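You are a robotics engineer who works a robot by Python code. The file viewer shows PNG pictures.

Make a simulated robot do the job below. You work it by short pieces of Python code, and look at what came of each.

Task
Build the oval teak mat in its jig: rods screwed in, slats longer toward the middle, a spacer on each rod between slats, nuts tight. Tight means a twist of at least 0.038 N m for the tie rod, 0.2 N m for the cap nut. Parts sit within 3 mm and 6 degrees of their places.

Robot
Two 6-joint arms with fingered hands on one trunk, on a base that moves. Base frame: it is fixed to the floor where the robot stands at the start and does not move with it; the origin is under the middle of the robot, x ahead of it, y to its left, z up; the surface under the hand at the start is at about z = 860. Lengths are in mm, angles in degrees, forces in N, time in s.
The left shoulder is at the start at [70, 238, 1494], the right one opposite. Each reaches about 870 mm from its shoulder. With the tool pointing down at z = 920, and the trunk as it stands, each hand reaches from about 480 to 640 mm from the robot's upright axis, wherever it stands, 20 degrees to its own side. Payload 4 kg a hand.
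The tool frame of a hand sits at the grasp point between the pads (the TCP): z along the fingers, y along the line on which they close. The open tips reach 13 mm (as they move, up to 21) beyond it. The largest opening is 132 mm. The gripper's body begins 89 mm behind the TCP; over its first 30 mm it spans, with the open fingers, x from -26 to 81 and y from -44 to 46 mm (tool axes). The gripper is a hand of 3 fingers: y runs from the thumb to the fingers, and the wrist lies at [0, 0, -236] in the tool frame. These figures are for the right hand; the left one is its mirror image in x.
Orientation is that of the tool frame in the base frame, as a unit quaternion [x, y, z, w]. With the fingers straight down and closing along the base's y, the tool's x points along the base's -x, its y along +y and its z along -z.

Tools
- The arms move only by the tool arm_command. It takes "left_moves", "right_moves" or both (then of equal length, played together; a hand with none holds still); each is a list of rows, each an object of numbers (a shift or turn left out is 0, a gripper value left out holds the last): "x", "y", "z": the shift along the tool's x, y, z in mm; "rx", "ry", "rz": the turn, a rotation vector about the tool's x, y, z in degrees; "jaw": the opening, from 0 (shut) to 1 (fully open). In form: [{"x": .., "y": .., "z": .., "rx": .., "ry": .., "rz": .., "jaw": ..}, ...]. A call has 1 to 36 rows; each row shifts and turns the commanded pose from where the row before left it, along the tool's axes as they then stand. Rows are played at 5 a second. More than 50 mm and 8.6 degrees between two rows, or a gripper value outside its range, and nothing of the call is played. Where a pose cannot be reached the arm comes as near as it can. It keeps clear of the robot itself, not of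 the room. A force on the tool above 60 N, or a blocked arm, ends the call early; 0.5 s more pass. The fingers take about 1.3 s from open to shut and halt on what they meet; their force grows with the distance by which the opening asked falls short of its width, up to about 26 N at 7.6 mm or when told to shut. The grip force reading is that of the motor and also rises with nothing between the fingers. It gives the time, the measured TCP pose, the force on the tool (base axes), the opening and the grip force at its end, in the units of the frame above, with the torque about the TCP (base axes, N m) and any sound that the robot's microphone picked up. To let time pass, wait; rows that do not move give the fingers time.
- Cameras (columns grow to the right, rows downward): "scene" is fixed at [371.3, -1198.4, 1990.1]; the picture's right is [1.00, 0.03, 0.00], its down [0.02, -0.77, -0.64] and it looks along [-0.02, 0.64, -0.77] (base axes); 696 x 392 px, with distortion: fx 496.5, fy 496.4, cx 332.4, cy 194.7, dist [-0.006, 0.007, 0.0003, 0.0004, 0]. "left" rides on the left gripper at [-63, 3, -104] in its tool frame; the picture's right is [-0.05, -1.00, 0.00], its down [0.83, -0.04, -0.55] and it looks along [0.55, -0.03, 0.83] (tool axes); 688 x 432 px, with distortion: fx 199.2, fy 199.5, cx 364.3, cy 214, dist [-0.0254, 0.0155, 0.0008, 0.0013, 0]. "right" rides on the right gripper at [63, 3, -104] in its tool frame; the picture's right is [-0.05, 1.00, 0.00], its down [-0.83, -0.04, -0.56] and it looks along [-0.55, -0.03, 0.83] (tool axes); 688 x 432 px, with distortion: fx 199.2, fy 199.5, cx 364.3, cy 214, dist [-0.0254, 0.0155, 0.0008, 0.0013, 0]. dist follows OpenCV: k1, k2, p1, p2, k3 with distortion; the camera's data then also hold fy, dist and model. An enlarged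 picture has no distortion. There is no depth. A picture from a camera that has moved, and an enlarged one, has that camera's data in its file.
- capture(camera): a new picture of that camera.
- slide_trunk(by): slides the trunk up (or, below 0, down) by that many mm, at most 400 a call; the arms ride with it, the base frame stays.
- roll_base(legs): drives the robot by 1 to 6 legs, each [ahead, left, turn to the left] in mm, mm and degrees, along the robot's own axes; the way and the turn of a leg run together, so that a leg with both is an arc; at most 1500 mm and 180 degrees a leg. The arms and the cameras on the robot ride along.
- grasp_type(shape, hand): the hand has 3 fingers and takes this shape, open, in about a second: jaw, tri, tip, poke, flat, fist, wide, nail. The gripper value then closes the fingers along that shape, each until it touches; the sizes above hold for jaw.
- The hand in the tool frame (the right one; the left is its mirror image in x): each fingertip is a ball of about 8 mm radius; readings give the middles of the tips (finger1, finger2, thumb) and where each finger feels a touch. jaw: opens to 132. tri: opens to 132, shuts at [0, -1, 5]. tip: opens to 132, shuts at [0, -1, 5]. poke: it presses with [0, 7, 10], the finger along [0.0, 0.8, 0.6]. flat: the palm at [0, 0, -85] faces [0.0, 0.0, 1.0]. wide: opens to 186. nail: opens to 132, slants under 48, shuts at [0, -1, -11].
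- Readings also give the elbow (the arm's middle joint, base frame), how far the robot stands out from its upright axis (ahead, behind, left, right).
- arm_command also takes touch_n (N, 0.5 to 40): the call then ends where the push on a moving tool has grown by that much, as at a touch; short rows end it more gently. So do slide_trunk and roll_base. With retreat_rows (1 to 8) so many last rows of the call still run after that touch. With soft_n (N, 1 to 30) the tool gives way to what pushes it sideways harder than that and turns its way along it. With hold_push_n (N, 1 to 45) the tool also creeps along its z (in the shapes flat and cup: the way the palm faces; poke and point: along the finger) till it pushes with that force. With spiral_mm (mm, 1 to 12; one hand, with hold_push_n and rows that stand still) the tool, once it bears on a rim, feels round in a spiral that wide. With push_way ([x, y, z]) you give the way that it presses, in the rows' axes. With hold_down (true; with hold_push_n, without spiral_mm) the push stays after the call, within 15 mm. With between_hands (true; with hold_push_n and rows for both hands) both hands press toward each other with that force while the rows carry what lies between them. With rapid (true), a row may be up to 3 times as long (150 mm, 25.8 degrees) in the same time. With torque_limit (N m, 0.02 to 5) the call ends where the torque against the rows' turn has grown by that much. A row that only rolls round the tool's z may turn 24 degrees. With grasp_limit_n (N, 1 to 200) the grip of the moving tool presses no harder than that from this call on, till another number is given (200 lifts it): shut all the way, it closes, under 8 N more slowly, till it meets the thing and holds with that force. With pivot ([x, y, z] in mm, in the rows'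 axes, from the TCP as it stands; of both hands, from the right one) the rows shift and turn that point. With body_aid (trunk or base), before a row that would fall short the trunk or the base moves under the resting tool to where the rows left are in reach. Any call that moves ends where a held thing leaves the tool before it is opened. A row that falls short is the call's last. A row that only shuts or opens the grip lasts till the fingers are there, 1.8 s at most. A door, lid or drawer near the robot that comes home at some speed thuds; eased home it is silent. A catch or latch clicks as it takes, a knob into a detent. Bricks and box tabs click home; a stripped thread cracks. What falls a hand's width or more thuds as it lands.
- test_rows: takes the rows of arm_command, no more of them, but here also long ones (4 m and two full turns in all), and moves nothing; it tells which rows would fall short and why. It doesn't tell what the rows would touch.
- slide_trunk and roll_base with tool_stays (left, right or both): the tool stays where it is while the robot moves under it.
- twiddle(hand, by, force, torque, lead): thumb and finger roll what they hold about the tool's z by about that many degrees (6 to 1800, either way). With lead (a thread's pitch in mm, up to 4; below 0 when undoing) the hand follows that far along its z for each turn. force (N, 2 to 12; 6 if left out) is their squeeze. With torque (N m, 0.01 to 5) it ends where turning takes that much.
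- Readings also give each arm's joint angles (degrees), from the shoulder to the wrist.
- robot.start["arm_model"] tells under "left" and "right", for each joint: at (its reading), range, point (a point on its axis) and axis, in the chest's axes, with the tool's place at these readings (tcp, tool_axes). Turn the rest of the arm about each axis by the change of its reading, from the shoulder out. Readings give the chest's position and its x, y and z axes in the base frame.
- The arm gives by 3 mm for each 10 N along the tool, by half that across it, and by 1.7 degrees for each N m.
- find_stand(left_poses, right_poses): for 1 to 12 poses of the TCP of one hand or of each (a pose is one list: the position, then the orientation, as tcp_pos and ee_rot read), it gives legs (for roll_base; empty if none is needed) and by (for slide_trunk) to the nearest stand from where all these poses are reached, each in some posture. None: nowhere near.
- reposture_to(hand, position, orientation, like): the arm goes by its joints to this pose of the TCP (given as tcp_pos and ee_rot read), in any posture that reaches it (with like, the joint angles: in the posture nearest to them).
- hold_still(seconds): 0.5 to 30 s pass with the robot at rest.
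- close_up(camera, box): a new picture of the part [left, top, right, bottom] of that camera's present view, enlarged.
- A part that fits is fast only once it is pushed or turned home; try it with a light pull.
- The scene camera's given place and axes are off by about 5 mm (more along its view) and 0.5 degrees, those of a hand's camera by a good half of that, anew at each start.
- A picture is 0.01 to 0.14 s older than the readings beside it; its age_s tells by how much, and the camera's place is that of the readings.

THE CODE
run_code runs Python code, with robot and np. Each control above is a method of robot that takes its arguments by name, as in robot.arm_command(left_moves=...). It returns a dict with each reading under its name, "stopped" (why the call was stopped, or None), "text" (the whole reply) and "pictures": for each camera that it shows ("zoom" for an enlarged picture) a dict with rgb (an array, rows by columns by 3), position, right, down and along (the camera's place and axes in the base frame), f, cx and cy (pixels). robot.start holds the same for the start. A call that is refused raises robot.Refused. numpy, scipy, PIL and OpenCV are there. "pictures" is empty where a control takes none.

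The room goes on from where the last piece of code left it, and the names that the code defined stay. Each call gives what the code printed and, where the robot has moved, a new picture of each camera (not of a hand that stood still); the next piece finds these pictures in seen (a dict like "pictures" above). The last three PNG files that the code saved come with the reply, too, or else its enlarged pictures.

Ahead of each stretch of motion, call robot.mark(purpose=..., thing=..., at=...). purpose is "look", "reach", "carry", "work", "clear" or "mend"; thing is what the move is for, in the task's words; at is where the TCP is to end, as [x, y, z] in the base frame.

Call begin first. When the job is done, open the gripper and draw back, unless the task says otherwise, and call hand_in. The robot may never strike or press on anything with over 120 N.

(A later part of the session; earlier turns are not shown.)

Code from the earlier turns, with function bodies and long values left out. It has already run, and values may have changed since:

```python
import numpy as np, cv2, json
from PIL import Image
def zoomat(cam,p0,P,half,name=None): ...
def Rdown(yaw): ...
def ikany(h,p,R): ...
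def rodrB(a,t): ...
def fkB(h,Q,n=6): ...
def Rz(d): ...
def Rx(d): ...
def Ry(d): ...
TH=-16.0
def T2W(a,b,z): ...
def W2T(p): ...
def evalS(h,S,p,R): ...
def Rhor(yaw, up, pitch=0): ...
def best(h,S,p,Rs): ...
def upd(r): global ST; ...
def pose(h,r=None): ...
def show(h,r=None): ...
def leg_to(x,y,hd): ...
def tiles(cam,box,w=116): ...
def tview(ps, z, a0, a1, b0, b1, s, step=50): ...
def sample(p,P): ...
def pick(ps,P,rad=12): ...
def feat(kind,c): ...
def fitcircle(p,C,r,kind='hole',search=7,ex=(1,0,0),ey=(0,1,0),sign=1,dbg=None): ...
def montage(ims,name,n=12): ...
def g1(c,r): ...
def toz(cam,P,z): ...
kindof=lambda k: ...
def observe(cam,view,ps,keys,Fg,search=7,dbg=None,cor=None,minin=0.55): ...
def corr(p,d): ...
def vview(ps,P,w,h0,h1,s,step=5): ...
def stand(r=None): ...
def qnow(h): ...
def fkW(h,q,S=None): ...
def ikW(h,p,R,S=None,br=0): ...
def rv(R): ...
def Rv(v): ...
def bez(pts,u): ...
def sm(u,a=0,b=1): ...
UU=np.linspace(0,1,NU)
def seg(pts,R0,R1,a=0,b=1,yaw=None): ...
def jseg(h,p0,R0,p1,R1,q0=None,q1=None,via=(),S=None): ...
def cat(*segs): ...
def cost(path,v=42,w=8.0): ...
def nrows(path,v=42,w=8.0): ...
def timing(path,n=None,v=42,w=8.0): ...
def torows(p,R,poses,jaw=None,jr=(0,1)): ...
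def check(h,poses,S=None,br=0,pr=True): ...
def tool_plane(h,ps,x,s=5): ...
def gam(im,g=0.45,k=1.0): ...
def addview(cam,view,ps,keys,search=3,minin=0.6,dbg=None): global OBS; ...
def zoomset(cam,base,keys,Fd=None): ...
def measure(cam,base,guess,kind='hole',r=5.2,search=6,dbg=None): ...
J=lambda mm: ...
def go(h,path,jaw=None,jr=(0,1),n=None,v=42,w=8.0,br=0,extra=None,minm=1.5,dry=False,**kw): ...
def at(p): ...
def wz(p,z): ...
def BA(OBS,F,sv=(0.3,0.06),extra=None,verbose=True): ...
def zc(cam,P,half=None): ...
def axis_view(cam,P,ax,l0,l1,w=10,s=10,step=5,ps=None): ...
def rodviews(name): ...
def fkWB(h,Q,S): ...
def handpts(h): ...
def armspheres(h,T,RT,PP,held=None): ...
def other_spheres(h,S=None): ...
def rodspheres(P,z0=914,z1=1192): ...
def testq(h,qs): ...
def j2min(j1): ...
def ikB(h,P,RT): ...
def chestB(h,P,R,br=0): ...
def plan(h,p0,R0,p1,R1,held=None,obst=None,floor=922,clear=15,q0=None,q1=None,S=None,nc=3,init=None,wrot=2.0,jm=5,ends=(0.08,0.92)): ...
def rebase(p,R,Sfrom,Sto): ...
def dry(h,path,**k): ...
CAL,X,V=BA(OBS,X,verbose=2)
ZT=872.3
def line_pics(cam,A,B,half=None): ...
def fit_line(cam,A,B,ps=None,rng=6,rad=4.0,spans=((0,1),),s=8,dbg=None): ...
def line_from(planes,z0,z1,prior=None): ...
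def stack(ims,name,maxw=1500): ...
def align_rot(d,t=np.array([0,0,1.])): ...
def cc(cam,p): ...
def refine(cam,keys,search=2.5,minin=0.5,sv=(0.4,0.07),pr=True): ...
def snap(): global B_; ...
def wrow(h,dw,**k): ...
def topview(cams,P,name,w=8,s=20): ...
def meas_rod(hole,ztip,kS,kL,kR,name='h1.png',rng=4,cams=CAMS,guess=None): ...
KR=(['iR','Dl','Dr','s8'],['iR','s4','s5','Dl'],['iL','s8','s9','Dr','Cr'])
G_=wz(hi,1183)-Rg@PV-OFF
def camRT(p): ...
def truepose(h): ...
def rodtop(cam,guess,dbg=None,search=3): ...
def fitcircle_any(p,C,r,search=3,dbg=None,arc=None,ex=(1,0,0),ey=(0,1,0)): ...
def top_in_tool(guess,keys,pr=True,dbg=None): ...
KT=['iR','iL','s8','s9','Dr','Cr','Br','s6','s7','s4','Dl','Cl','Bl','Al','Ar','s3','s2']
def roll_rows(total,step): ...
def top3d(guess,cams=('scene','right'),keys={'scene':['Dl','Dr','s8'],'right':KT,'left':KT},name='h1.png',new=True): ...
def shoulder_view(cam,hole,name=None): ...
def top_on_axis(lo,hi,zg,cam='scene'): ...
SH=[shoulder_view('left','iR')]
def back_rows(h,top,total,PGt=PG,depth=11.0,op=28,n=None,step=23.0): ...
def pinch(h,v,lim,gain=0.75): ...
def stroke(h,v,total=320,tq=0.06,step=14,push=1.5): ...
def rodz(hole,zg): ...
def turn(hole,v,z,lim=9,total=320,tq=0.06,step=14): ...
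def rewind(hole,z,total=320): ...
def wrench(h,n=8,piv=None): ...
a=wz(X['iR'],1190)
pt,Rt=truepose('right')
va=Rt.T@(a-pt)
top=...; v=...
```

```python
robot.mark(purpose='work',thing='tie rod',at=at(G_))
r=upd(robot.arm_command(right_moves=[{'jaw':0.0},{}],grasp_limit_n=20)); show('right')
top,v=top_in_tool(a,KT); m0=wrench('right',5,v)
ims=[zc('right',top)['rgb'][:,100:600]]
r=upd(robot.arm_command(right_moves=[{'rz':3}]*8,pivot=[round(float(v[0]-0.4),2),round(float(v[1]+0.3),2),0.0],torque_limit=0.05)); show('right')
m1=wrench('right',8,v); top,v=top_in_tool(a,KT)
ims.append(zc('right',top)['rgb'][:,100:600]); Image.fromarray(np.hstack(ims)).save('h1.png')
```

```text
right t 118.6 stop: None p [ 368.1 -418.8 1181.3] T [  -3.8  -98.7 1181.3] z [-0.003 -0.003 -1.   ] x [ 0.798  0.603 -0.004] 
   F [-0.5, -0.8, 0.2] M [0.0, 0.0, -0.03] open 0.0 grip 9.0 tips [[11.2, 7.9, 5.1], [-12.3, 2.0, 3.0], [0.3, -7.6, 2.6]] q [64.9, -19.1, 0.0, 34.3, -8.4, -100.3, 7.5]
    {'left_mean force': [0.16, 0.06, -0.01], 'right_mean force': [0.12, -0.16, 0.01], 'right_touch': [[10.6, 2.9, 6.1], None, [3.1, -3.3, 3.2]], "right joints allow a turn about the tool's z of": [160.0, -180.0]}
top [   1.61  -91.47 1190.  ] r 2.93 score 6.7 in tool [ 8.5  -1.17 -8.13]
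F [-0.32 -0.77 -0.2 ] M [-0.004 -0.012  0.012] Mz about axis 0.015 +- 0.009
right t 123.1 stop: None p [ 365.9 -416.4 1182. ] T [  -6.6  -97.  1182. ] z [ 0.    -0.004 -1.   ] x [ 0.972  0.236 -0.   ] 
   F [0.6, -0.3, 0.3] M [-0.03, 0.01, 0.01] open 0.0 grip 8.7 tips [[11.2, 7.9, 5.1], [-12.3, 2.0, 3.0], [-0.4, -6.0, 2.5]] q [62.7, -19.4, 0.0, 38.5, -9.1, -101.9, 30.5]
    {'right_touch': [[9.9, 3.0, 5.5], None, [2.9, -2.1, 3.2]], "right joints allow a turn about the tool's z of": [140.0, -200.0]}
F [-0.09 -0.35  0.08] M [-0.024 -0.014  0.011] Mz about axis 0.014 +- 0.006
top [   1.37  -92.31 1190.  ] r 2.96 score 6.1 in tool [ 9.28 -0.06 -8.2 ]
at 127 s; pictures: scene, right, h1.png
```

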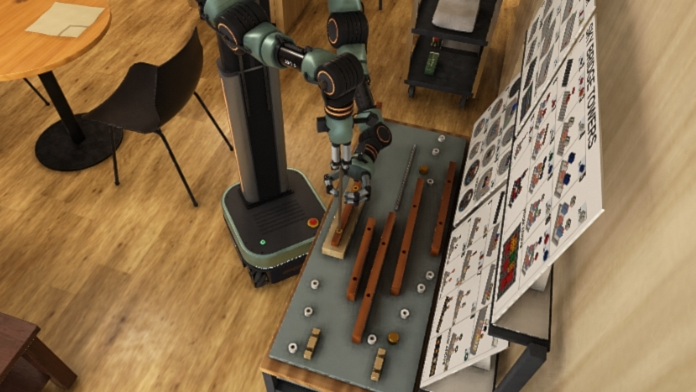

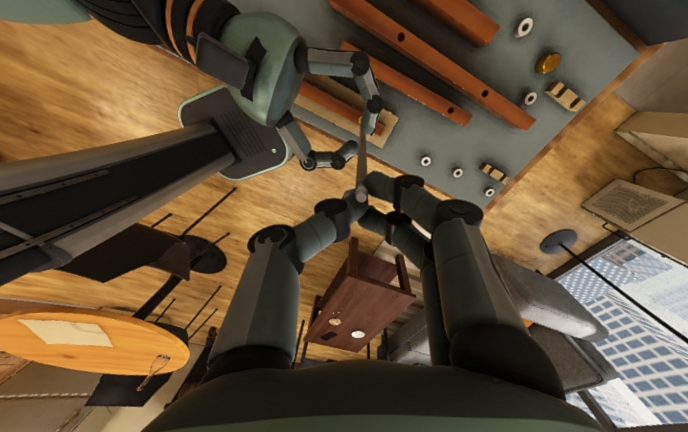

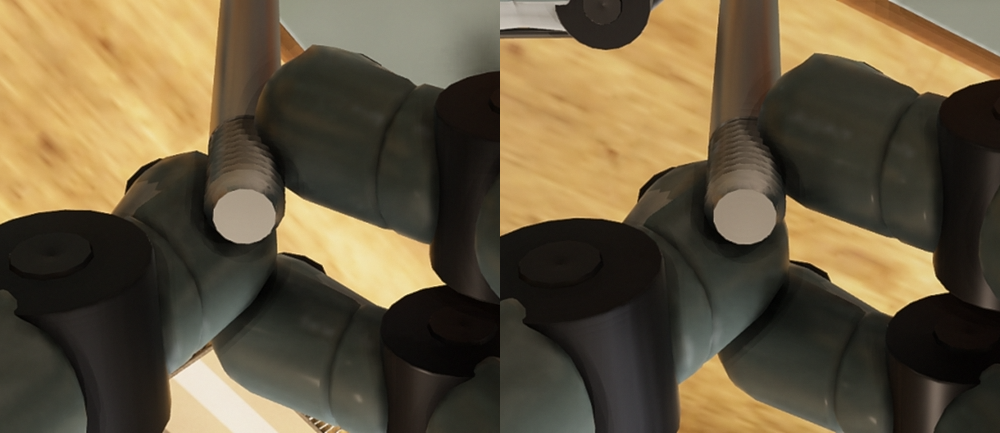

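```python
rows=[{'rz':4,'x':0.3}]*4+[{'rz':4}]*13
r=upd(robot.arm_command(right_moves=rows,pivot=[8.0,0.0,0.0],torque_limit=0.05)); show('right')
m1=wrench('right',6,v); top,v=top_in_tool(a,KT)
refine('left',['iR','s4','s5','Dl'],pr=False); SH.append(shoulder_view('left','iR')); stack([np.hstack(SH[-2:])],'h2.png')
Image.fromarray(zc('right',top)['rgb']).save('h1.png')
```

```text
right t 131.7 stop: None p [ 370.4 -409.6 1181.1] T [  -4.2  -89.2 1181.1] z [-0.004 -0.003 -1.   ] x [ 0.582 -0.813  0.   ] 
   F [-0.7, -0.9, 0.5] M [0.02, -0.01, -0.01] open 0.0 grip 9.2 tips [[11.7, -1.1, 2.1], [-11.5, 4.3, 4.1], [0.2, -0.9, 0.7]] q [62.2, -20.4, 0.0, 39.1, -10.0, -102.4, 99.1]
    {'left_touch': [[-12.4, 9.9, -9.3], None, None], "right joints allow a turn about the tool's z of": [70.0, -270.0]}
F [-1.39 -0.4   0.08] M [-0.002  0.007 -0.003] Mz about axis 0.009 +- 0.010
top [  -0.71  -91.74 1190.  ] r 2.92 score 1.3 in tool [ 4.27 -0.63 -8.34]
at 135 s; pictures: scene, right, h2.png, h1.png
```

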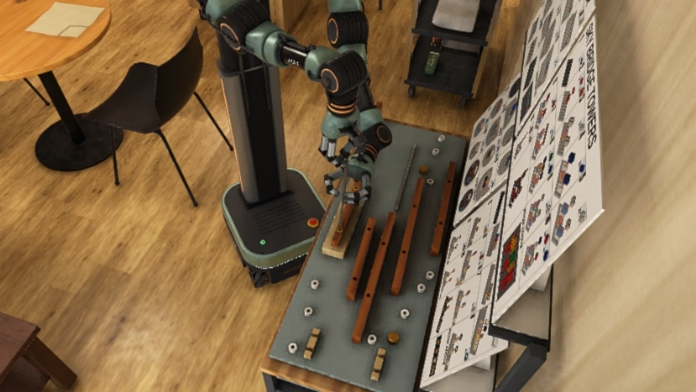

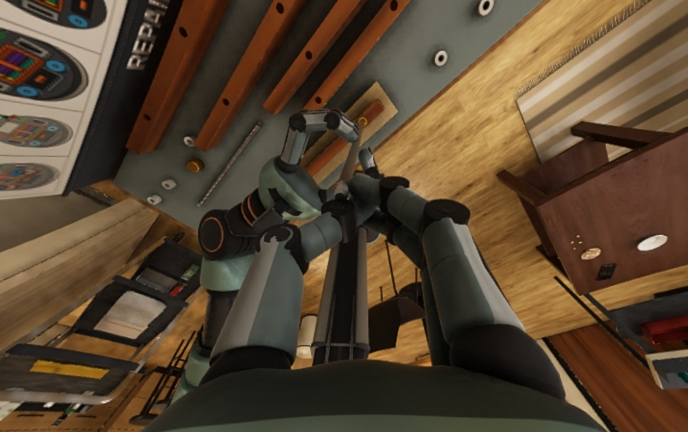

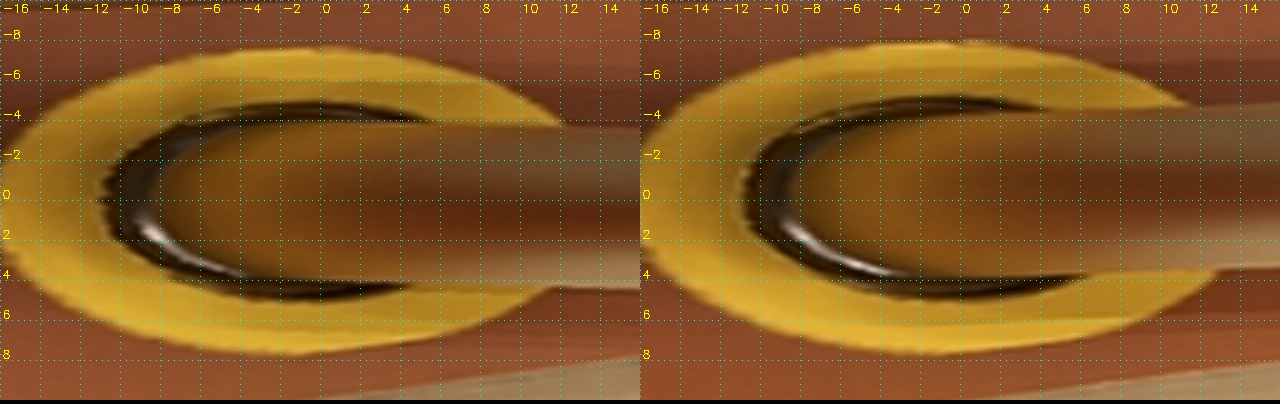

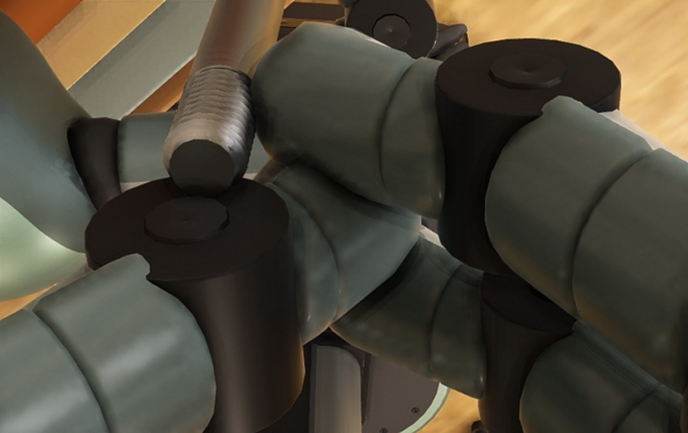

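```python
def Rtilt(yaw,th):
    """fingers lean th degrees from straight down toward the heading yaw; tool x points up and along yaw"""
    d=np.array([np.cos(np.radians(yaw)),np.sin(np.radians(yaw)),0]); c,s=np.cos(np.radians(th)),np.sin(np.radians(th))
    z=d*s+[0,0,-c]; x=d*c+[0,0,s]; return np.column_stack([x,np.cross(z,x),z])
PVV=np.array([0,0.5,4.3]); AXP=wz(X['iR'],1172)
for yaw in range(70,-71,-10):
    Rg=Rtilt(yaw,50); q,m=ikW('right',AXP-Rg@PVV,Rg); print(yaw,q.round(0),round(m,1))
```

```text
70 [  76.   -4.    2.   39. -108.  -34.] -99.0
60 [  75.   -3.    2.   43. -102.  -28.] -99.0
50 [ 75.  -3.   2.  46. -95. -22.] -99.0
40 [ 74.  -2.   2.  49. -88. -16.] -99.0
30 [ 54.  -2.  41.  49. -93.   4.] 11.3
20 [ 45.  -2.  57.  47. -90.  16.] 14.5
10 [ 38.  -4.  69.  43. -87.  26.] 11.5
0 [ 32.  -6.  79.  37. -83.  35.] 7.6
-10 [ 28.  -9.  86.  28. -79.  44.] 2.7
-20 [ 24. -14.  91.  18. -75.  52.] -3.1
-30 [ 20. -19.  94.   6. -71.  59.] -9.8
-40 [ 18. -25.  96.  -7. -67.  66.] -16.0
-50 [ 16. -31.  95. -20. -62.  75.] -21.9
-60 [ 15. -36.  93. -34. -58.  87.] -27.0
-70 [ 16. -40.  88. -49. -56. 102.] -30.5
at 135 s; pictures: none, as the robot has not moved
```

```python
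S=stand()
for th in(40,50,60):
  for zz in (1172,):
    for dz in(0,-100,-200,-300):
        ok=[]
        for yaw in range(70,-71,-5):
            Rg=Rtilt(yaw,th); q,m=ikW('right',wz(AXP,zz)-Rg@PVV,Rg,S+[0,0,0,dz])
            if m>1.5: ok.append(yaw)
        print(th,zz,dz,(ok[0],ok[-1]) if ok else None)
```

```text
40 1172 0 (35, -5)
40 1172 -100 (40, -10)
40 1172 -200 (40, -15)
40 1172 -300 (35, 35)
50 1172 0 (35, -10)
50 1172 -100 (40, -10)
50 1172 -200 (40, -15)
50 1172 -300 (35, -25)
60 1172 0 (30, -10)
60 1172 -100 (35, -15)
60 1172 -200 (40, -15)
60 1172 -300 (35, -20)
at 135 s; pictures: none, as the robot has not moved
```

```python
robot.mark(purpose='mend',thing='tie rod',at=at(AXP))
r=upd(robot.arm_command(right_moves=[{'jaw':J(10)},{'jaw':J(26)}]))
snap(); refine('right',KT,pr=False); pt,Rt=truepose('right'); p,R=pose('right'); off=pt-p; print(off.round(1))
Rg=Rtilt(31,46); G_=AXP-Rg@PVV-off
path=seg([p,G_],R,Rg); 
if dry('right',path,w=7.5):
    go('right',path,jaw=(26,18),jr=(0.7,1),w=7.5)
    lo,hi=meas_rod('iR',908,KR[0],KR[1],KT,rng=4); pt,Rt=truepose('right'); print('axis in tool',(Rt.T@(AXP-pt)).round(1))
    Image.fromarray(zc('right',AXP,75)['rgb']).save('h2.png')
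```

```text
[ 0.4 -1.1 -0.1]
every row is in reach
right 15 rows; min margin -0.6 at 1 [  58.  -20.   47.   -8. -102.   90.] max joint step 8.3 end [ 55.  -3.  41.  44. -94.   5.]
Traceback (most recent call last):
  File "code74", line 8, in <module>
    go('right',path,jaw=(26,18),jr=(0.7,1),w=7.5)
    ~~^^^^^^^^^^^^^^^^^^^^^^^^^^^^^^^^^^^^^^^^^^^
  File "code26", line 10, in go
    assert m.min()>minm,m.round(1)
           ^^^^^^^^^^^^
AssertionError: [ 0.4 -0.6 -0.4  0.4  1.5  2.6  4.   5.6  7.3  9.1 11.  12.8 14.3 13.1 11.7]
at 136 s; pictures: scene, right, left, 1215_zoom.png, 1216_zoom.png, 1217_zoom.png
```

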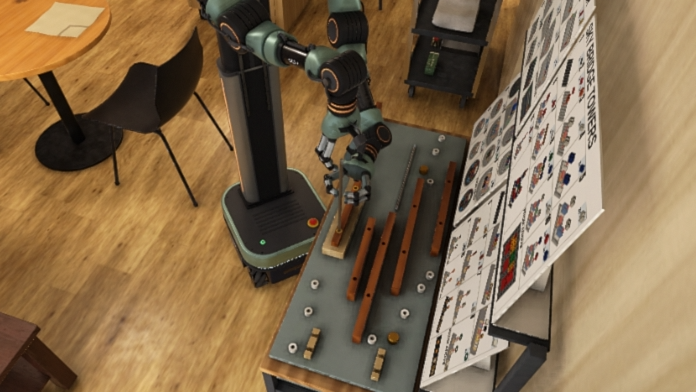

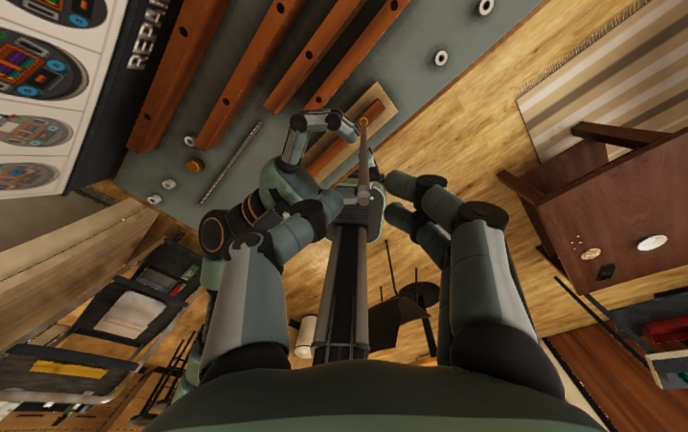

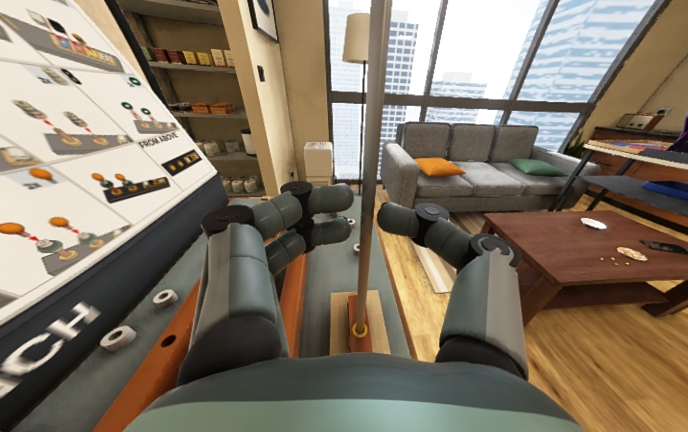

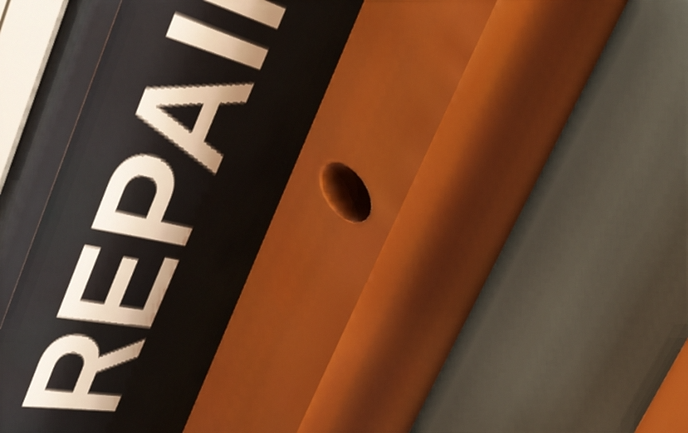

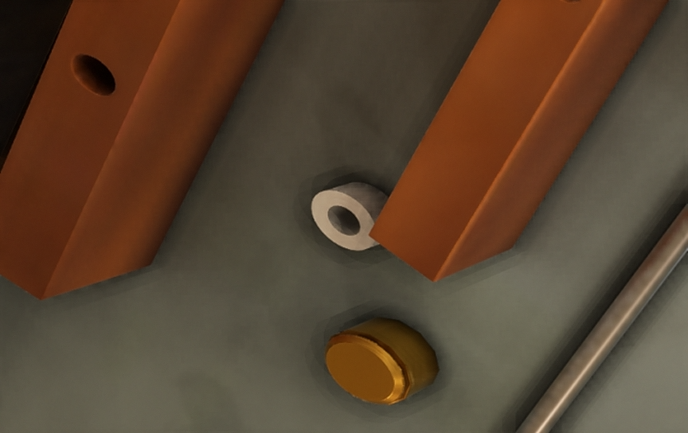

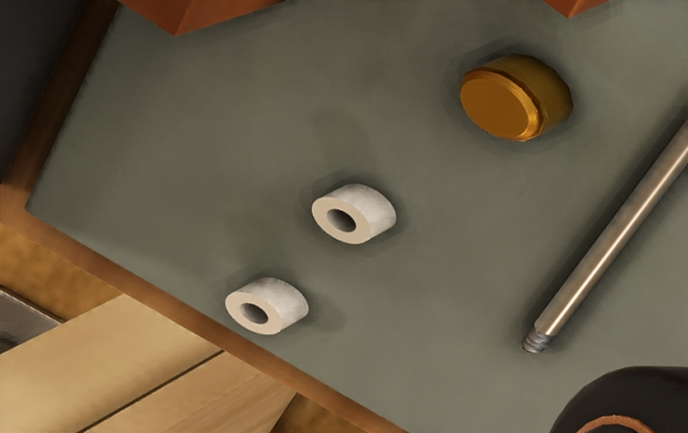

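```python
def blend(path,R0):
    P,RR=path; e=rv(RR[0].T@R0); return P,np.array([R@Rv(e*(1-u)) for R,u in zip(RR,np.linspace(0,1,len(RR)))])
y0=np.degrees(np.arctan2(R[1,0],R[0,0]))
path=blend((bez([p,G_],UU),np.array([Rtilt(y0+(31-y0)*min(1,u/0.9),46*u**2.2) for u in UU])),R)
if dry('right',path,w=7.5):
    go('right',path,jaw=(26,18),jr=(0.7,1),w=7.5,minm=0.2)
    lo,hi=meas_rod('iR',908,KR[0],KR[1],KT,rng=4); pt,Rt=truepose('right'); print('axis in tool',(Rt.T@(AXP-pt)).round(1))
    Image.fromarray(zc('right',AXP,75)['rgb']).save('h2.png')
```

```text
every row is in reach
right 16 rows; min margin -1.0 at 5 [  56.  -20.   50.   -8. -102.   59.] max joint step 7.9 end [ 55.  -3.  41.  44. -94.   5.]
Traceback (most recent call last):
  File "code75", line 7, in <module>
    go('right',path,jaw=(26,18),jr=(0.7,1),w=7.5,minm=0.2)
    ~~^^^^^^^^^^^^^^^^^^^^^^^^^^^^^^^^^^^^^^^^^^^^^^^^^^^^
  File "code26", line 10, in go
    assert m.min()>minm,m.round(1)
           ^^^^^^^^^^^^
AssertionError: [ 1.1  1.   0.5 -0.2 -0.9 -1.  -0.5  0.5  2.   3.8  6.1  8.5 10.9 13.2 12.3 11.7]
at 136 s; pictures: scene
```

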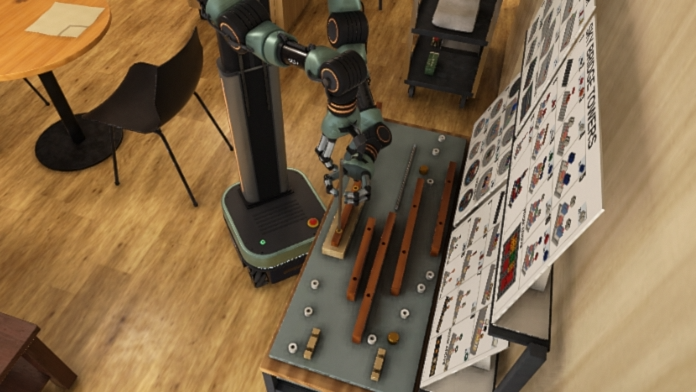

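```python
path=blend((bez([p,G_],UU),np.array([Rtilt(31,46*u)@Rz((31-y0)*(1-u)) for u in UU])),R)
if dry('right',path,w=7.5):
    go('right',path,jaw=(26,18),jr=(0.7,1),w=7.5,minm=0.2)
    lo,hi=meas_rod('iR',908,KR[0],KR[1],KT,rng=4); pt,Rt=truepose('right'); print('axis in tool',(Rt.T@(AXP-pt)).round(1))
    Image.fromarray(zc('right',AXP,75)['rgb']).save('h2.png')
```

```text
every row is in reach
right 15 rows; min margin 1.4 at 0 [  62.  -20.   38.   -8. -101.   97.] max joint step 7.8 end [ 55.  -3.  41.  44. -94.   5.]
right t 140.3 stop: None p [ 371.6 -414.3 1174. ] T [  -1.7  -93.4 1174. ] z [ 0.615  0.371 -0.696] x [0.6   0.352 0.718] 
   F [0.9, -0.5, 0.3] M [-0.01, 0.01, 0.0] open 16.6 grip 0.0 tips [[11.8, 17.4, 4.9], [-11.4, 16.7, 5.6], [-0.1, -18.2, 5.4]] q [53.9, -3.1, 0.0, 43.6, 44.4, -95.1, 5.6]
    {"right joints allow a turn about the tool's z of": [160.0, -170.0]}
   err [-0.   0.7 -1.1] [ 0.15  0.33 -0.25]
scene offsets [-0.    0.    3.94] n [0.96 0.27 0.  ]
left offsets [ 0.02 -0.45  3.97] n [-0.99  0.16  0.  ]
right offsets [-0.69 -0.92  4.05] n [ 0.76 -0.65  0.  ]
res [0.13 0.21 0.11]
res [0.34 0.56 0.29]
tip off [-0.1   0.8  -8.68] top off [  0.06   1.06 272.32]
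axis in tool [-0.1  1.4  2.3]
at 140 s; pictures: scene, right, left, h1.png, h2.png
```

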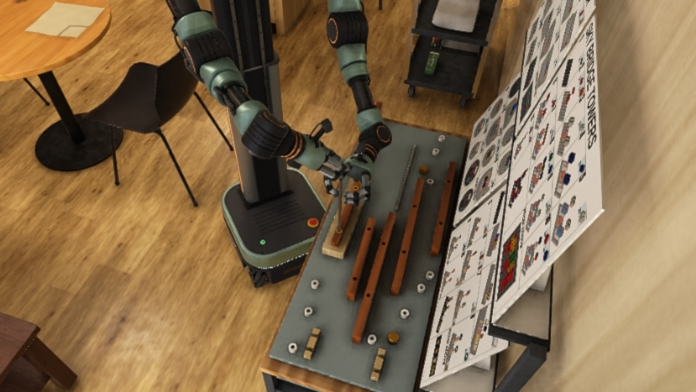

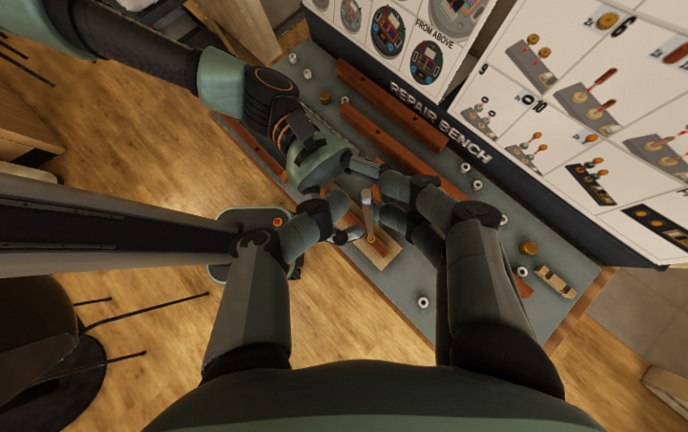

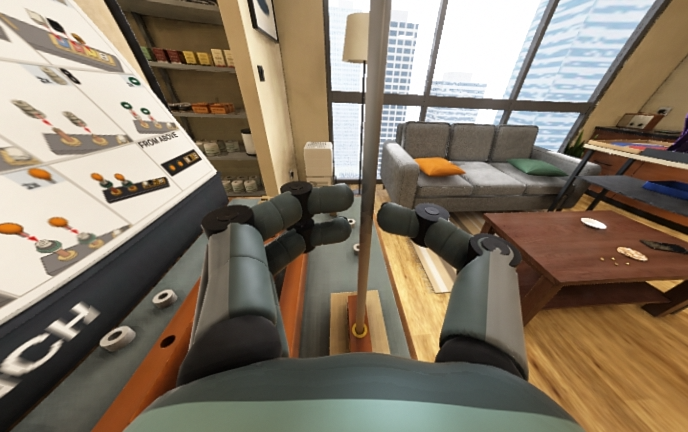

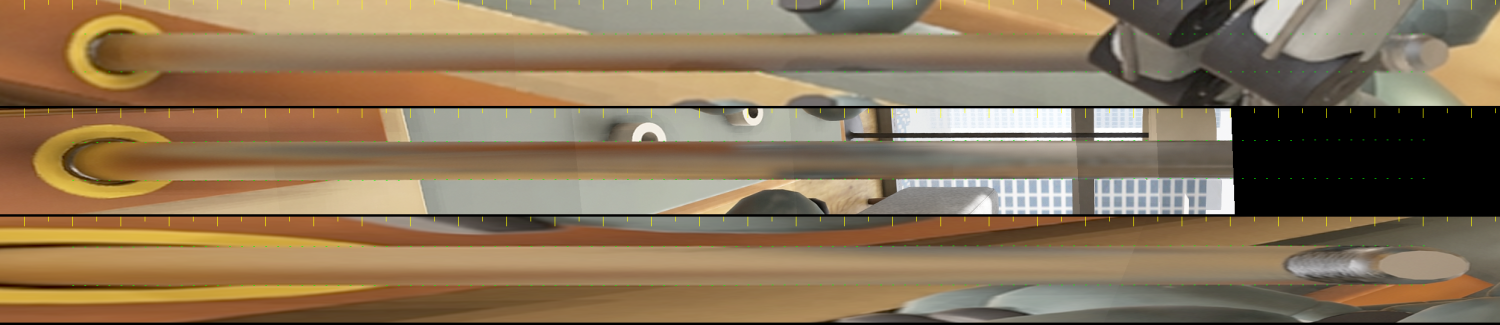

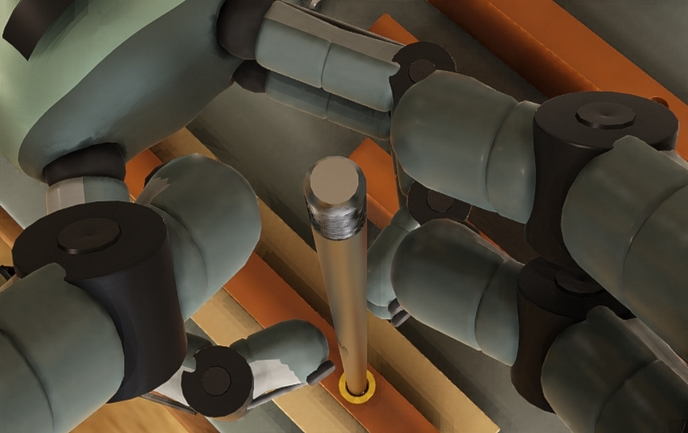

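```python
def orbit_rows(h,axis_w,deg,step):
    pt,Rt=truepose(h); n=int(np.ceil(abs(deg)/step)); ps=[(axis_w+Rz(deg*(i+1)/n)@(pt-axis_w),Rz(deg*(i+1)/n)@Rt) for i in range(n)]
    return torows(pt,Rt,ps)
def wrench2(h,n,axis_w):
    Fs=[];Ms=[]
    for i in range(n):
        r=upd(robot.hold_still(seconds=0.5)); Fs.append(r[h+'_mean force']); Ms.append(r[h+'_moment'])
    F_=np.mean(Fs,0); M_=np.mean(Ms,0); p,R=pose(h); Mz=M_[2]-np.cross((axis_w-p)/1000,F_)[2]
    print('F',F_.round(2),'M',M_.round(3),'Mz %.3f +- %.3f'%(Mz,np.std(np.array(Ms)[:,2],ddof=1)/np.sqrt(n))); return Mz
robot.mark(purpose='work',thing='tie rod',at=at(AXP))
rows=orbit_rows('right',AXP,-38,2.5)
r=upd(robot.arm_command(right_moves=[{'jaw':0.0},{}],grasp_limit_n=14)); show('right')
snap(); ims=[zc('right',AXP+[0,0,10])['rgb'][:,100:600]]
r=upd(robot.arm_command(right_moves=rows,torque_limit=0.05)); show('right')
wrench2('right',6,AXP)
snap(); ims.append(zc('right',AXP+[0,0,10])['rgb'][:,100:600]); Image.fromarray(np.hstack(ims)).save('h1.png')
```

```text
right t 141.7 stop: None p [ 371.8 -414.  1173.9] T [  -1.6  -93.  1173.9] z [ 0.618  0.37  -0.693] x [0.597 0.352 0.721] 
   F [0.0, -0.7, 0.6] M [-0.04, 0.05, -0.02] open 0.2 grip 9.7 tips [[12.2, 7.5, 5.8], [-11.4, 9.2, 5.7], [0.5, -7.8, 3.8]] q [53.8, -3.1, 0.0, 43.8, 44.5, -95.1, 5.6]
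    {'left_mean force': [0.24, 0.03, -0.29], 'right_mean force': [-0.05, -0.23, -0.09], 'right_touch': [[8.1, 4.3, -0.6], [-9.4, 5.3, 9.2], [0.2, -2.3, 4.3]], "right joints allow a turn about the tool's z of": [160.0, -170.0]}
right t 146.5 stop: stopped in row 14 (right hand): the torque grew by the amount asked; the commanded pose is now the measured one p [ 370.  -413.3 1173.1] T [  -3.5  -92.9 1173.1] z [ 0.718  0.029 -0.695] x [0.695 0.027 0.719] 
   F [0.6, 0.7, -0.1] M [-0.07, 0.08, 0.02] open 0.2 grip 13.8 tips [[12.8, 5.5, 5.0], [-11.4, 9.2, 5.7], [0.2, -7.2, 4.2]] q [34.7, -6.6, 0.0, 77.5, 33.6, -87.0, 35.0]
    {'right_touch': [[8.2, 4.7, 0.4], [-9.4, 5.7, 7.7], [0.2, -0.9, 3.9]], "right joints allow a turn about the tool's z of": [130.0, -200.0], 'stopped in row 14 (right hand)': 'the torque grew by the amount asked; the commanded pose is now the measured one'}
F [ 0.11  0.41 -0.03] M [-0.055  0.077  0.032] Mz 0.029 +- 0.010
at 150 s; pictures: scene, right, h1.png
```

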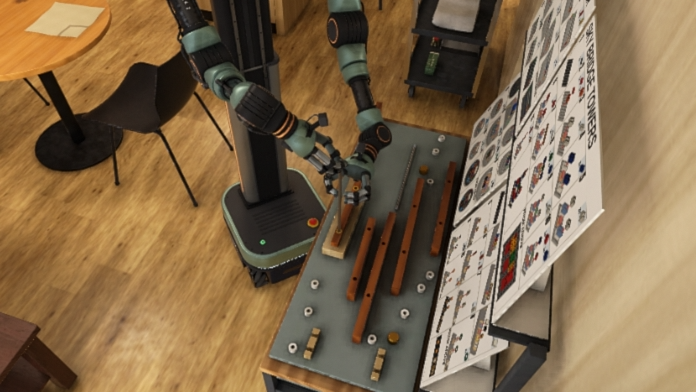

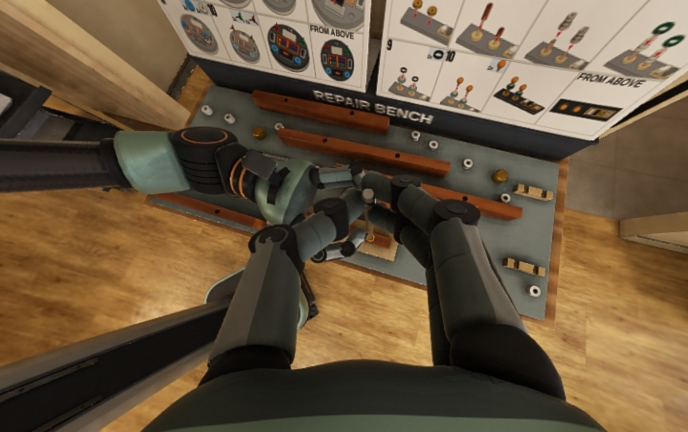

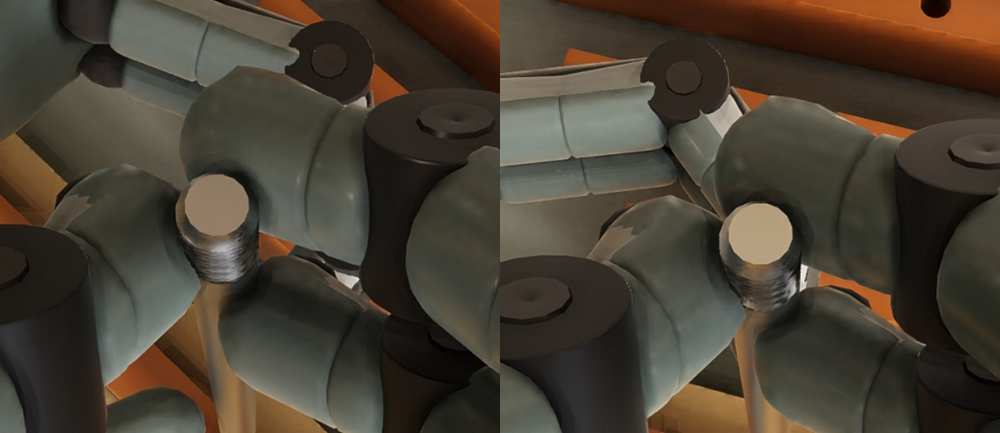

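```python
refine('right',KT,pr=False)
rows=orbit_rows('right',AXP,-10.5,1.5); print(robot.test_rows(right_moves=rows)['text'].split('\n')[0])
r=upd(robot.arm_command(right_moves=rows,torque_limit=0.05)); show('right')
wrench2('right',8,AXP)
snap(); ims.append(zc('right',AXP+[0,0,10])['rgb'][:,100:600]); Image.fromarray(np.hstack(ims)).save('h1.png')
```

```text
every row is in reach
right t 151.9 stop: None p [ 369.5 -412.1 1175.7] T [  -4.3  -91.9 1175.7] z [ 0.711 -0.109 -0.695] x [ 0.689 -0.095  0.719] 
   F [0.1, 0.0, -0.3] M [-0.08, 0.12, 0.06] open 0.2 grip 14.0 tips [[12.8, 5.5, 5.0], [-11.4, 9.2, 5.7], [0.2, -7.2, 4.2]] q [29.8, -9.9, 0.0, 85.1, 25.1, -83.7, 43.6]
    {'right_touch': [[8.6, 5.2, 0.2], [-9.7, 6.1, 7.7], [-0.3, -1.1, 4.1]], "right joints allow a turn about the tool's z of": [120.0, -210.0]}
F [-0.14  0.34 -0.21] M [-0.041  0.092  0.048] Mz 0.046 +- 0.008
at 156 s; pictures: scene, right, h1.png
```

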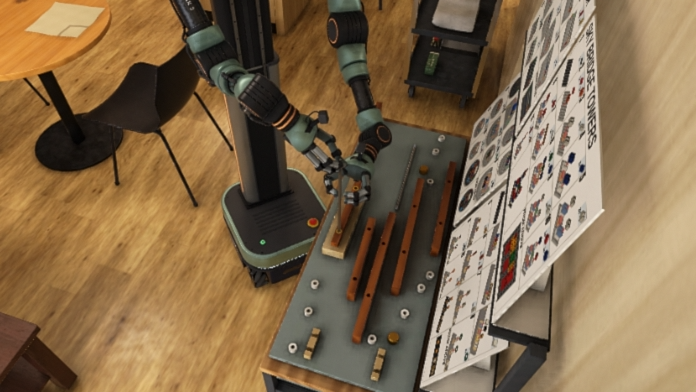

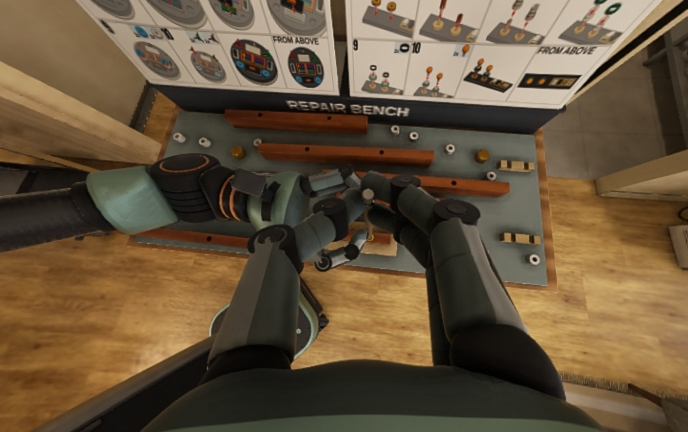

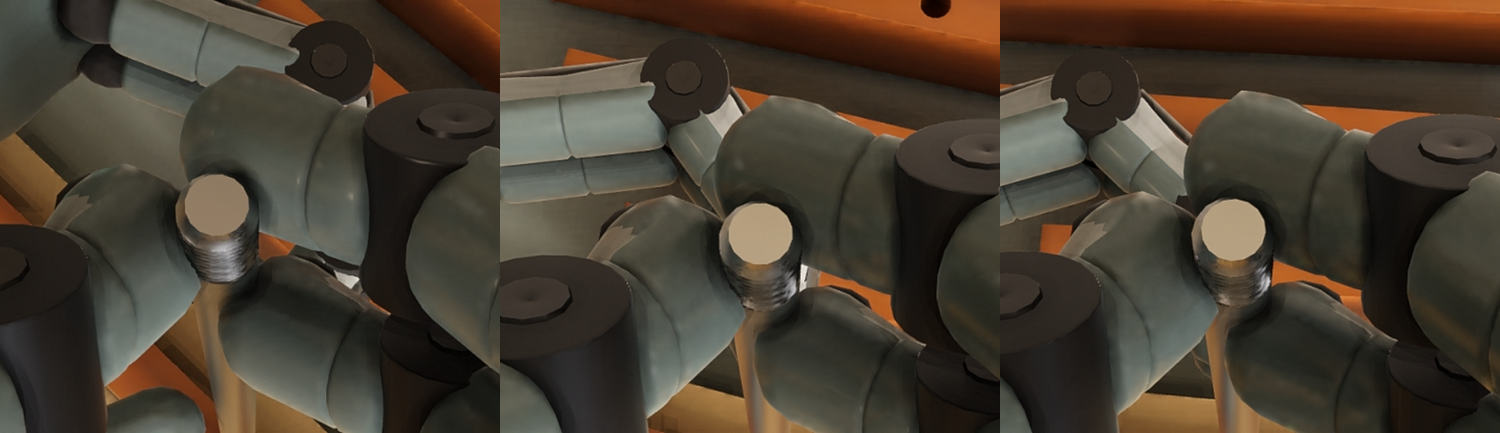

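```python
refine('right',KT,pr=False)
rows=orbit_rows('right',AXP,33,7)
r=upd(robot.arm_command(right_moves=[{'jaw':J(12)}]+rows)); show('right')
wrench2('right',8,AXP)
snap(); refine('right',KT,pr=False); pt,Rt=truepose('right'); print('axis in tool',(Rt.T@(AXP-pt)).round(1))
rows=orbit_rows('right',AXP,-32,2)
r=upd(robot.arm_command(right_moves=[{'jaw':0.0},{}],grasp_limit_n=20)); show('right')
r=upd(robot.arm_command(right_moves=rows,torque_limit=0.075)); show('right')
wrench2('right',10,AXP)
snap(); ims=[zc('right',AXP+[0,0,10])['rgb'][:,100:600]]; Image.fromarray(np.hstack(ims)).save('h1.png')
```

```text
right t 158.6 stop: None p [ 371.2 -414.5 1176. ] T [  -2.1  -93.7 1176. ] z [ 0.656  0.305 -0.691] x [0.627 0.29  0.723] 
   F [-0.6, 0.3, 1.0] M [0.0, 0.03, 0.01] open 12.1 grip 0.0 tips [[11.9, 13.7, 4.7], [-11.4, 13.9, 5.9], [0.3, -15.3, 4.3]] q [48.8, -3.0, 0.0, 53.0, 44.2, -93.8, 12.3]
    {"right joints allow a turn about the tool's z of": [160.0, -180.0]}
F [-0.11 -0.03  0.06] M [-0.009  0.01  -0.005] Mz -0.005 +- 0.008
axis in tool [-0.3 -0.1  5. ]
right t 164.1 stop: None p [ 371.  -415.6 1174.5] T [  -1.9  -94.8 1174.5] z [ 0.657  0.3   -0.691] x [0.627 0.29  0.723] 
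   F [-0.2, 0.8, -0.5] M [-0.13, 0.06, 0.02] open 0.2 grip 19.7 tips [[12.2, 6.5, 4.0], [-11.8, 8.3, 5.5], [0.0, -6.7, 3.6]] q [48.7, -3.1, 0.0, 53.1, 43.9, -93.7, 12.4]
    {'left_mean force': [0.03, -0.01, 0.3], 'right_mean force': [0.16, 0.35, 0.08], 'right_touch': [[8.0, 5.9, 1.0], [-8.6, 5.6, 11.6], [-0.2, -1.0, 3.7]], "right joints allow a turn about the tool's z of": [160.0, -180.0]}
right t 170.1 stop: None p [ 370.5 -413.5 1175.5] T [  -3.   -92.9 1175.5] z [ 0.719 -0.094 -0.688] x [ 0.683 -0.083  0.726] 
   F [0.4, -0.2, -0.6] M [-0.09, 0.11, 0.07] open 0.1 grip 20.1 tips [[12.2, 6.5, 4.0], [-12.3, 9.9, 5.4], [0.7, -6.0, 2.7]] q [30.4, -9.2, 0.0, 83.9, 26.8, -83.1, 42.7]
    {'right_touch': [[8.7, 4.9, 0.9], [-8.9, 6.6, 10.7], [0.0, -0.3, 2.9]], "right joints allow a turn about the tool's z of": [130.0, -210.0]}
F [-0.21  0.6   0.17] M [-0.054  0.105  0.067] Mz 0.065 +- 0.005
at 175 s; pictures: scene, h1.png
```

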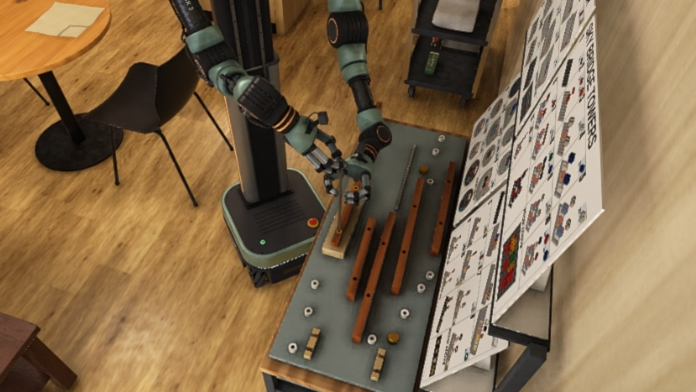

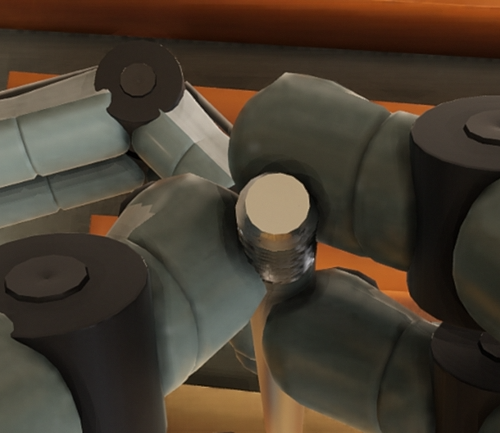

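```python
RODR=rodspheres(X['iR'],917,1189); RODL=rodspheres(X['iL'],917,1189)
def r2w(v,S=None):
    S=stand() if S is None else S; return Rz(S[2])@np.array(v,float)+[S[0],S[1],0]
def both(pathL,pathR,jawL=None,jawR=None,jrL=(0,1),jrR=(0,1),v=42,w=8.0,n=None,minm=0.2,test=True,**kw):
    n=n or max(nrows(pathL,v,w),nrows(pathR,v,w)); assert n<=36,n; rows={}; ends={}
    for h,pa,jw,jr in(('left',pathL,jawL,jrL),('right',pathR,jawR,jrR)):
        p,R=pose(h); ps=timing(pa,n,v,w); q,m=check(h,ps); assert m.min()>minm,m.round(1); ends[h]=ps[-1]
        rows[h+'_moves']=torows(p,R,ps,None if jw is None else (J(jw[0]),J(jw[1])),jr)
    if test:
        t=robot.test_rows(**rows)['text']; assert t.startswith('every'),t
    r=upd(robot.arm_command(**rows,**kw))
    for h in ends:
        show(h); p2,R2=pose(h); print('   err',(Rz(-TH)@(p2-ends[h][0])).round(1),(Rz(-TH)@rv(R2@ends[h][1].T)).round(2))
pR,RR_=pose('right'); pL,RL=pose('left')
Rw=Rdown(205); Pw=wz(X['iR']+Rw[:,0]*68,1210); print(ikW('right',Pw,Rw))
p1=pR+[0,0,8]-RR_[:,2]*22
pathR=cat(seg([pR,p1],RR_,RR_),plan('right',p1,RR_,Pw,Rw,obst=RODR,clear=6,jm=3,ends=(0.04,0.97)))
H=T2W(124.7,203.5,886); R1=Rdown(TH-90+0.6); H1=wz(H,915); p1=pL-RL[:,2]*30
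pathL=cat(seg([pL,p1],RL,RL),plan('left',p1,RL,H1,R1,obst=np.vstack([RODR,other_spheres('right')]),floor=918,clear=15,ends=(0.08,0.9)),seg([H1,H],R1,R1))
print(nrows(pathL),nrows(pathR))
for (a_,b_) in timing(pathR)[::3]: print(W2T(a_).round(),end=' ')
for (a_,b_) in timing(pathL)[::3]: print(W2T(a_).round(),end=' ')
```

```text
(array([  60.09554439,  -14.25977161,   49.16658012,   -7.41591623, -109.99737284, -166.3018817 ]), np.float64(5.00262715760293))
plan len 60 rot 210 floor 99.0 back 337 obst 10.0 zmax 1210
plan len 340 rot 176 floor 18.2 back 71 obst 25.5 zmax 1058
26 29
[ -12.  -94. 1189.] [ -30.  -99. 1204.] [ -38. -104. 1206.] [ -41. -110. 1207.] [ -43. -113. 1208.] [ -45. -116. 1209.] [ -47. -119. 1209.] [ -49. -124. 1209.] [ -50. -132. 1210.] [ -50. -137. 1210.] [   4.  -83. 1058.] [  19.  -33. 1048.] [  34.    7. 1034.] [  47.   42. 1023.] [  59.   75. 1012.] [ 75. 109. 999.] [ 94. 142. 984.] [112. 177. 955.] [125. 204. 900.]
at 175 s; pictures: none, as the robot has not moved
```

```python
robot.mark(purpose='clear',thing='tie rod',at=at(Pw))
r=upd(robot.arm_command(right_moves=[{'jaw':J(22)}]))
robot.mark(purpose='reach',thing='second tie rod',at=at(wz(H,869)))
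both(pathL,pathR,jawL=(14,18),jrL=(0.3,0.8))
snap(); refine('left',['Bl','Al','Ar','s3','s2','iL','Dl','Cl'])
LC=tiles('left',[310,0,440,345],130)
Image.fromarray(tview([cc('left',p) for p in LC],ZT+4,80,200,40,350,4,10)).save('h2.png'); print(W2T(truepose('left')[0]))
```

```text
left 29 rows; min margin 4.1 at 0 [ 27.  -8.  36. 107. -50. -36.] max joint step 5.5 end [  25.    3.   52.    2.  -78. -136.]
right 29 rows; min margin 4.1 at 21 [  62.   -9.   45.   11. -111. -119.] max joint step 8.2 end [  60.  -14.   49.   -7. -110. -166.]
left t 183.5 stop: None p [ 575.  -162.1  886.8] T [124.3 205.1 886.8] z [ 0.003  0.002 -1.   ] x [-0.265 -0.964 -0.003] 
   F [0.4, 0.0, -0.1] M [0.03, -0.01, -0.01] open 17.1 grip 0.1 tips [[-12.4, 16.7, -11.3], [12.0, 16.3, -10.6], [0.0, -17.8, -11.7]] q [24.9, 2.6, 0.0, 53.8, 2.3, -78.5, -135.6]
    {"left joints allow a turn about the tool's z of": [30.0, -300.0], "right joints allow a turn about the tool's z of": [330.0, 0.0]}
   err [-0.4  1.6  0.8] [ 0.18 -0.14  0.03]
right t 183.5 stop: None p [ 314.5 -444.2 1210. ] T [ -48.4 -137.9 1210. ] z [ 0.    -0.002 -1.   ] x [-0.908 -0.418  0.   ] 
   F [0.6, -1.0, -0.7] M [0.01, 0.0, 0.02] open 22.1 grip 0.0 tips [[11.9, 18.5, 5.5], [-11.9, 18.8, 6.1], [-0.7, -20.5, 4.2]] q [60.2, -14.2, 0.0, 49.7, -7.4, -110.3, -166.2]
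    {"left joints allow a turn about the tool's z of": [30.0, -300.0], "right joints allow a turn about the tool's z of": [330.0, 0.0]}
   err [ 1.4 -0.1  0. ] [-0.1  -0.05 -0.29]
left [('Al', [-4.1, 0.7]), ('s3', [-2.7, -0.1])] -> [ 1.51  0.03 -1.47 -0.    0.12  0.03] res 0.8
[126.00634695 205.99968575 888.04149137]
at 184 s; pictures: scene, right, left, h2.png
```

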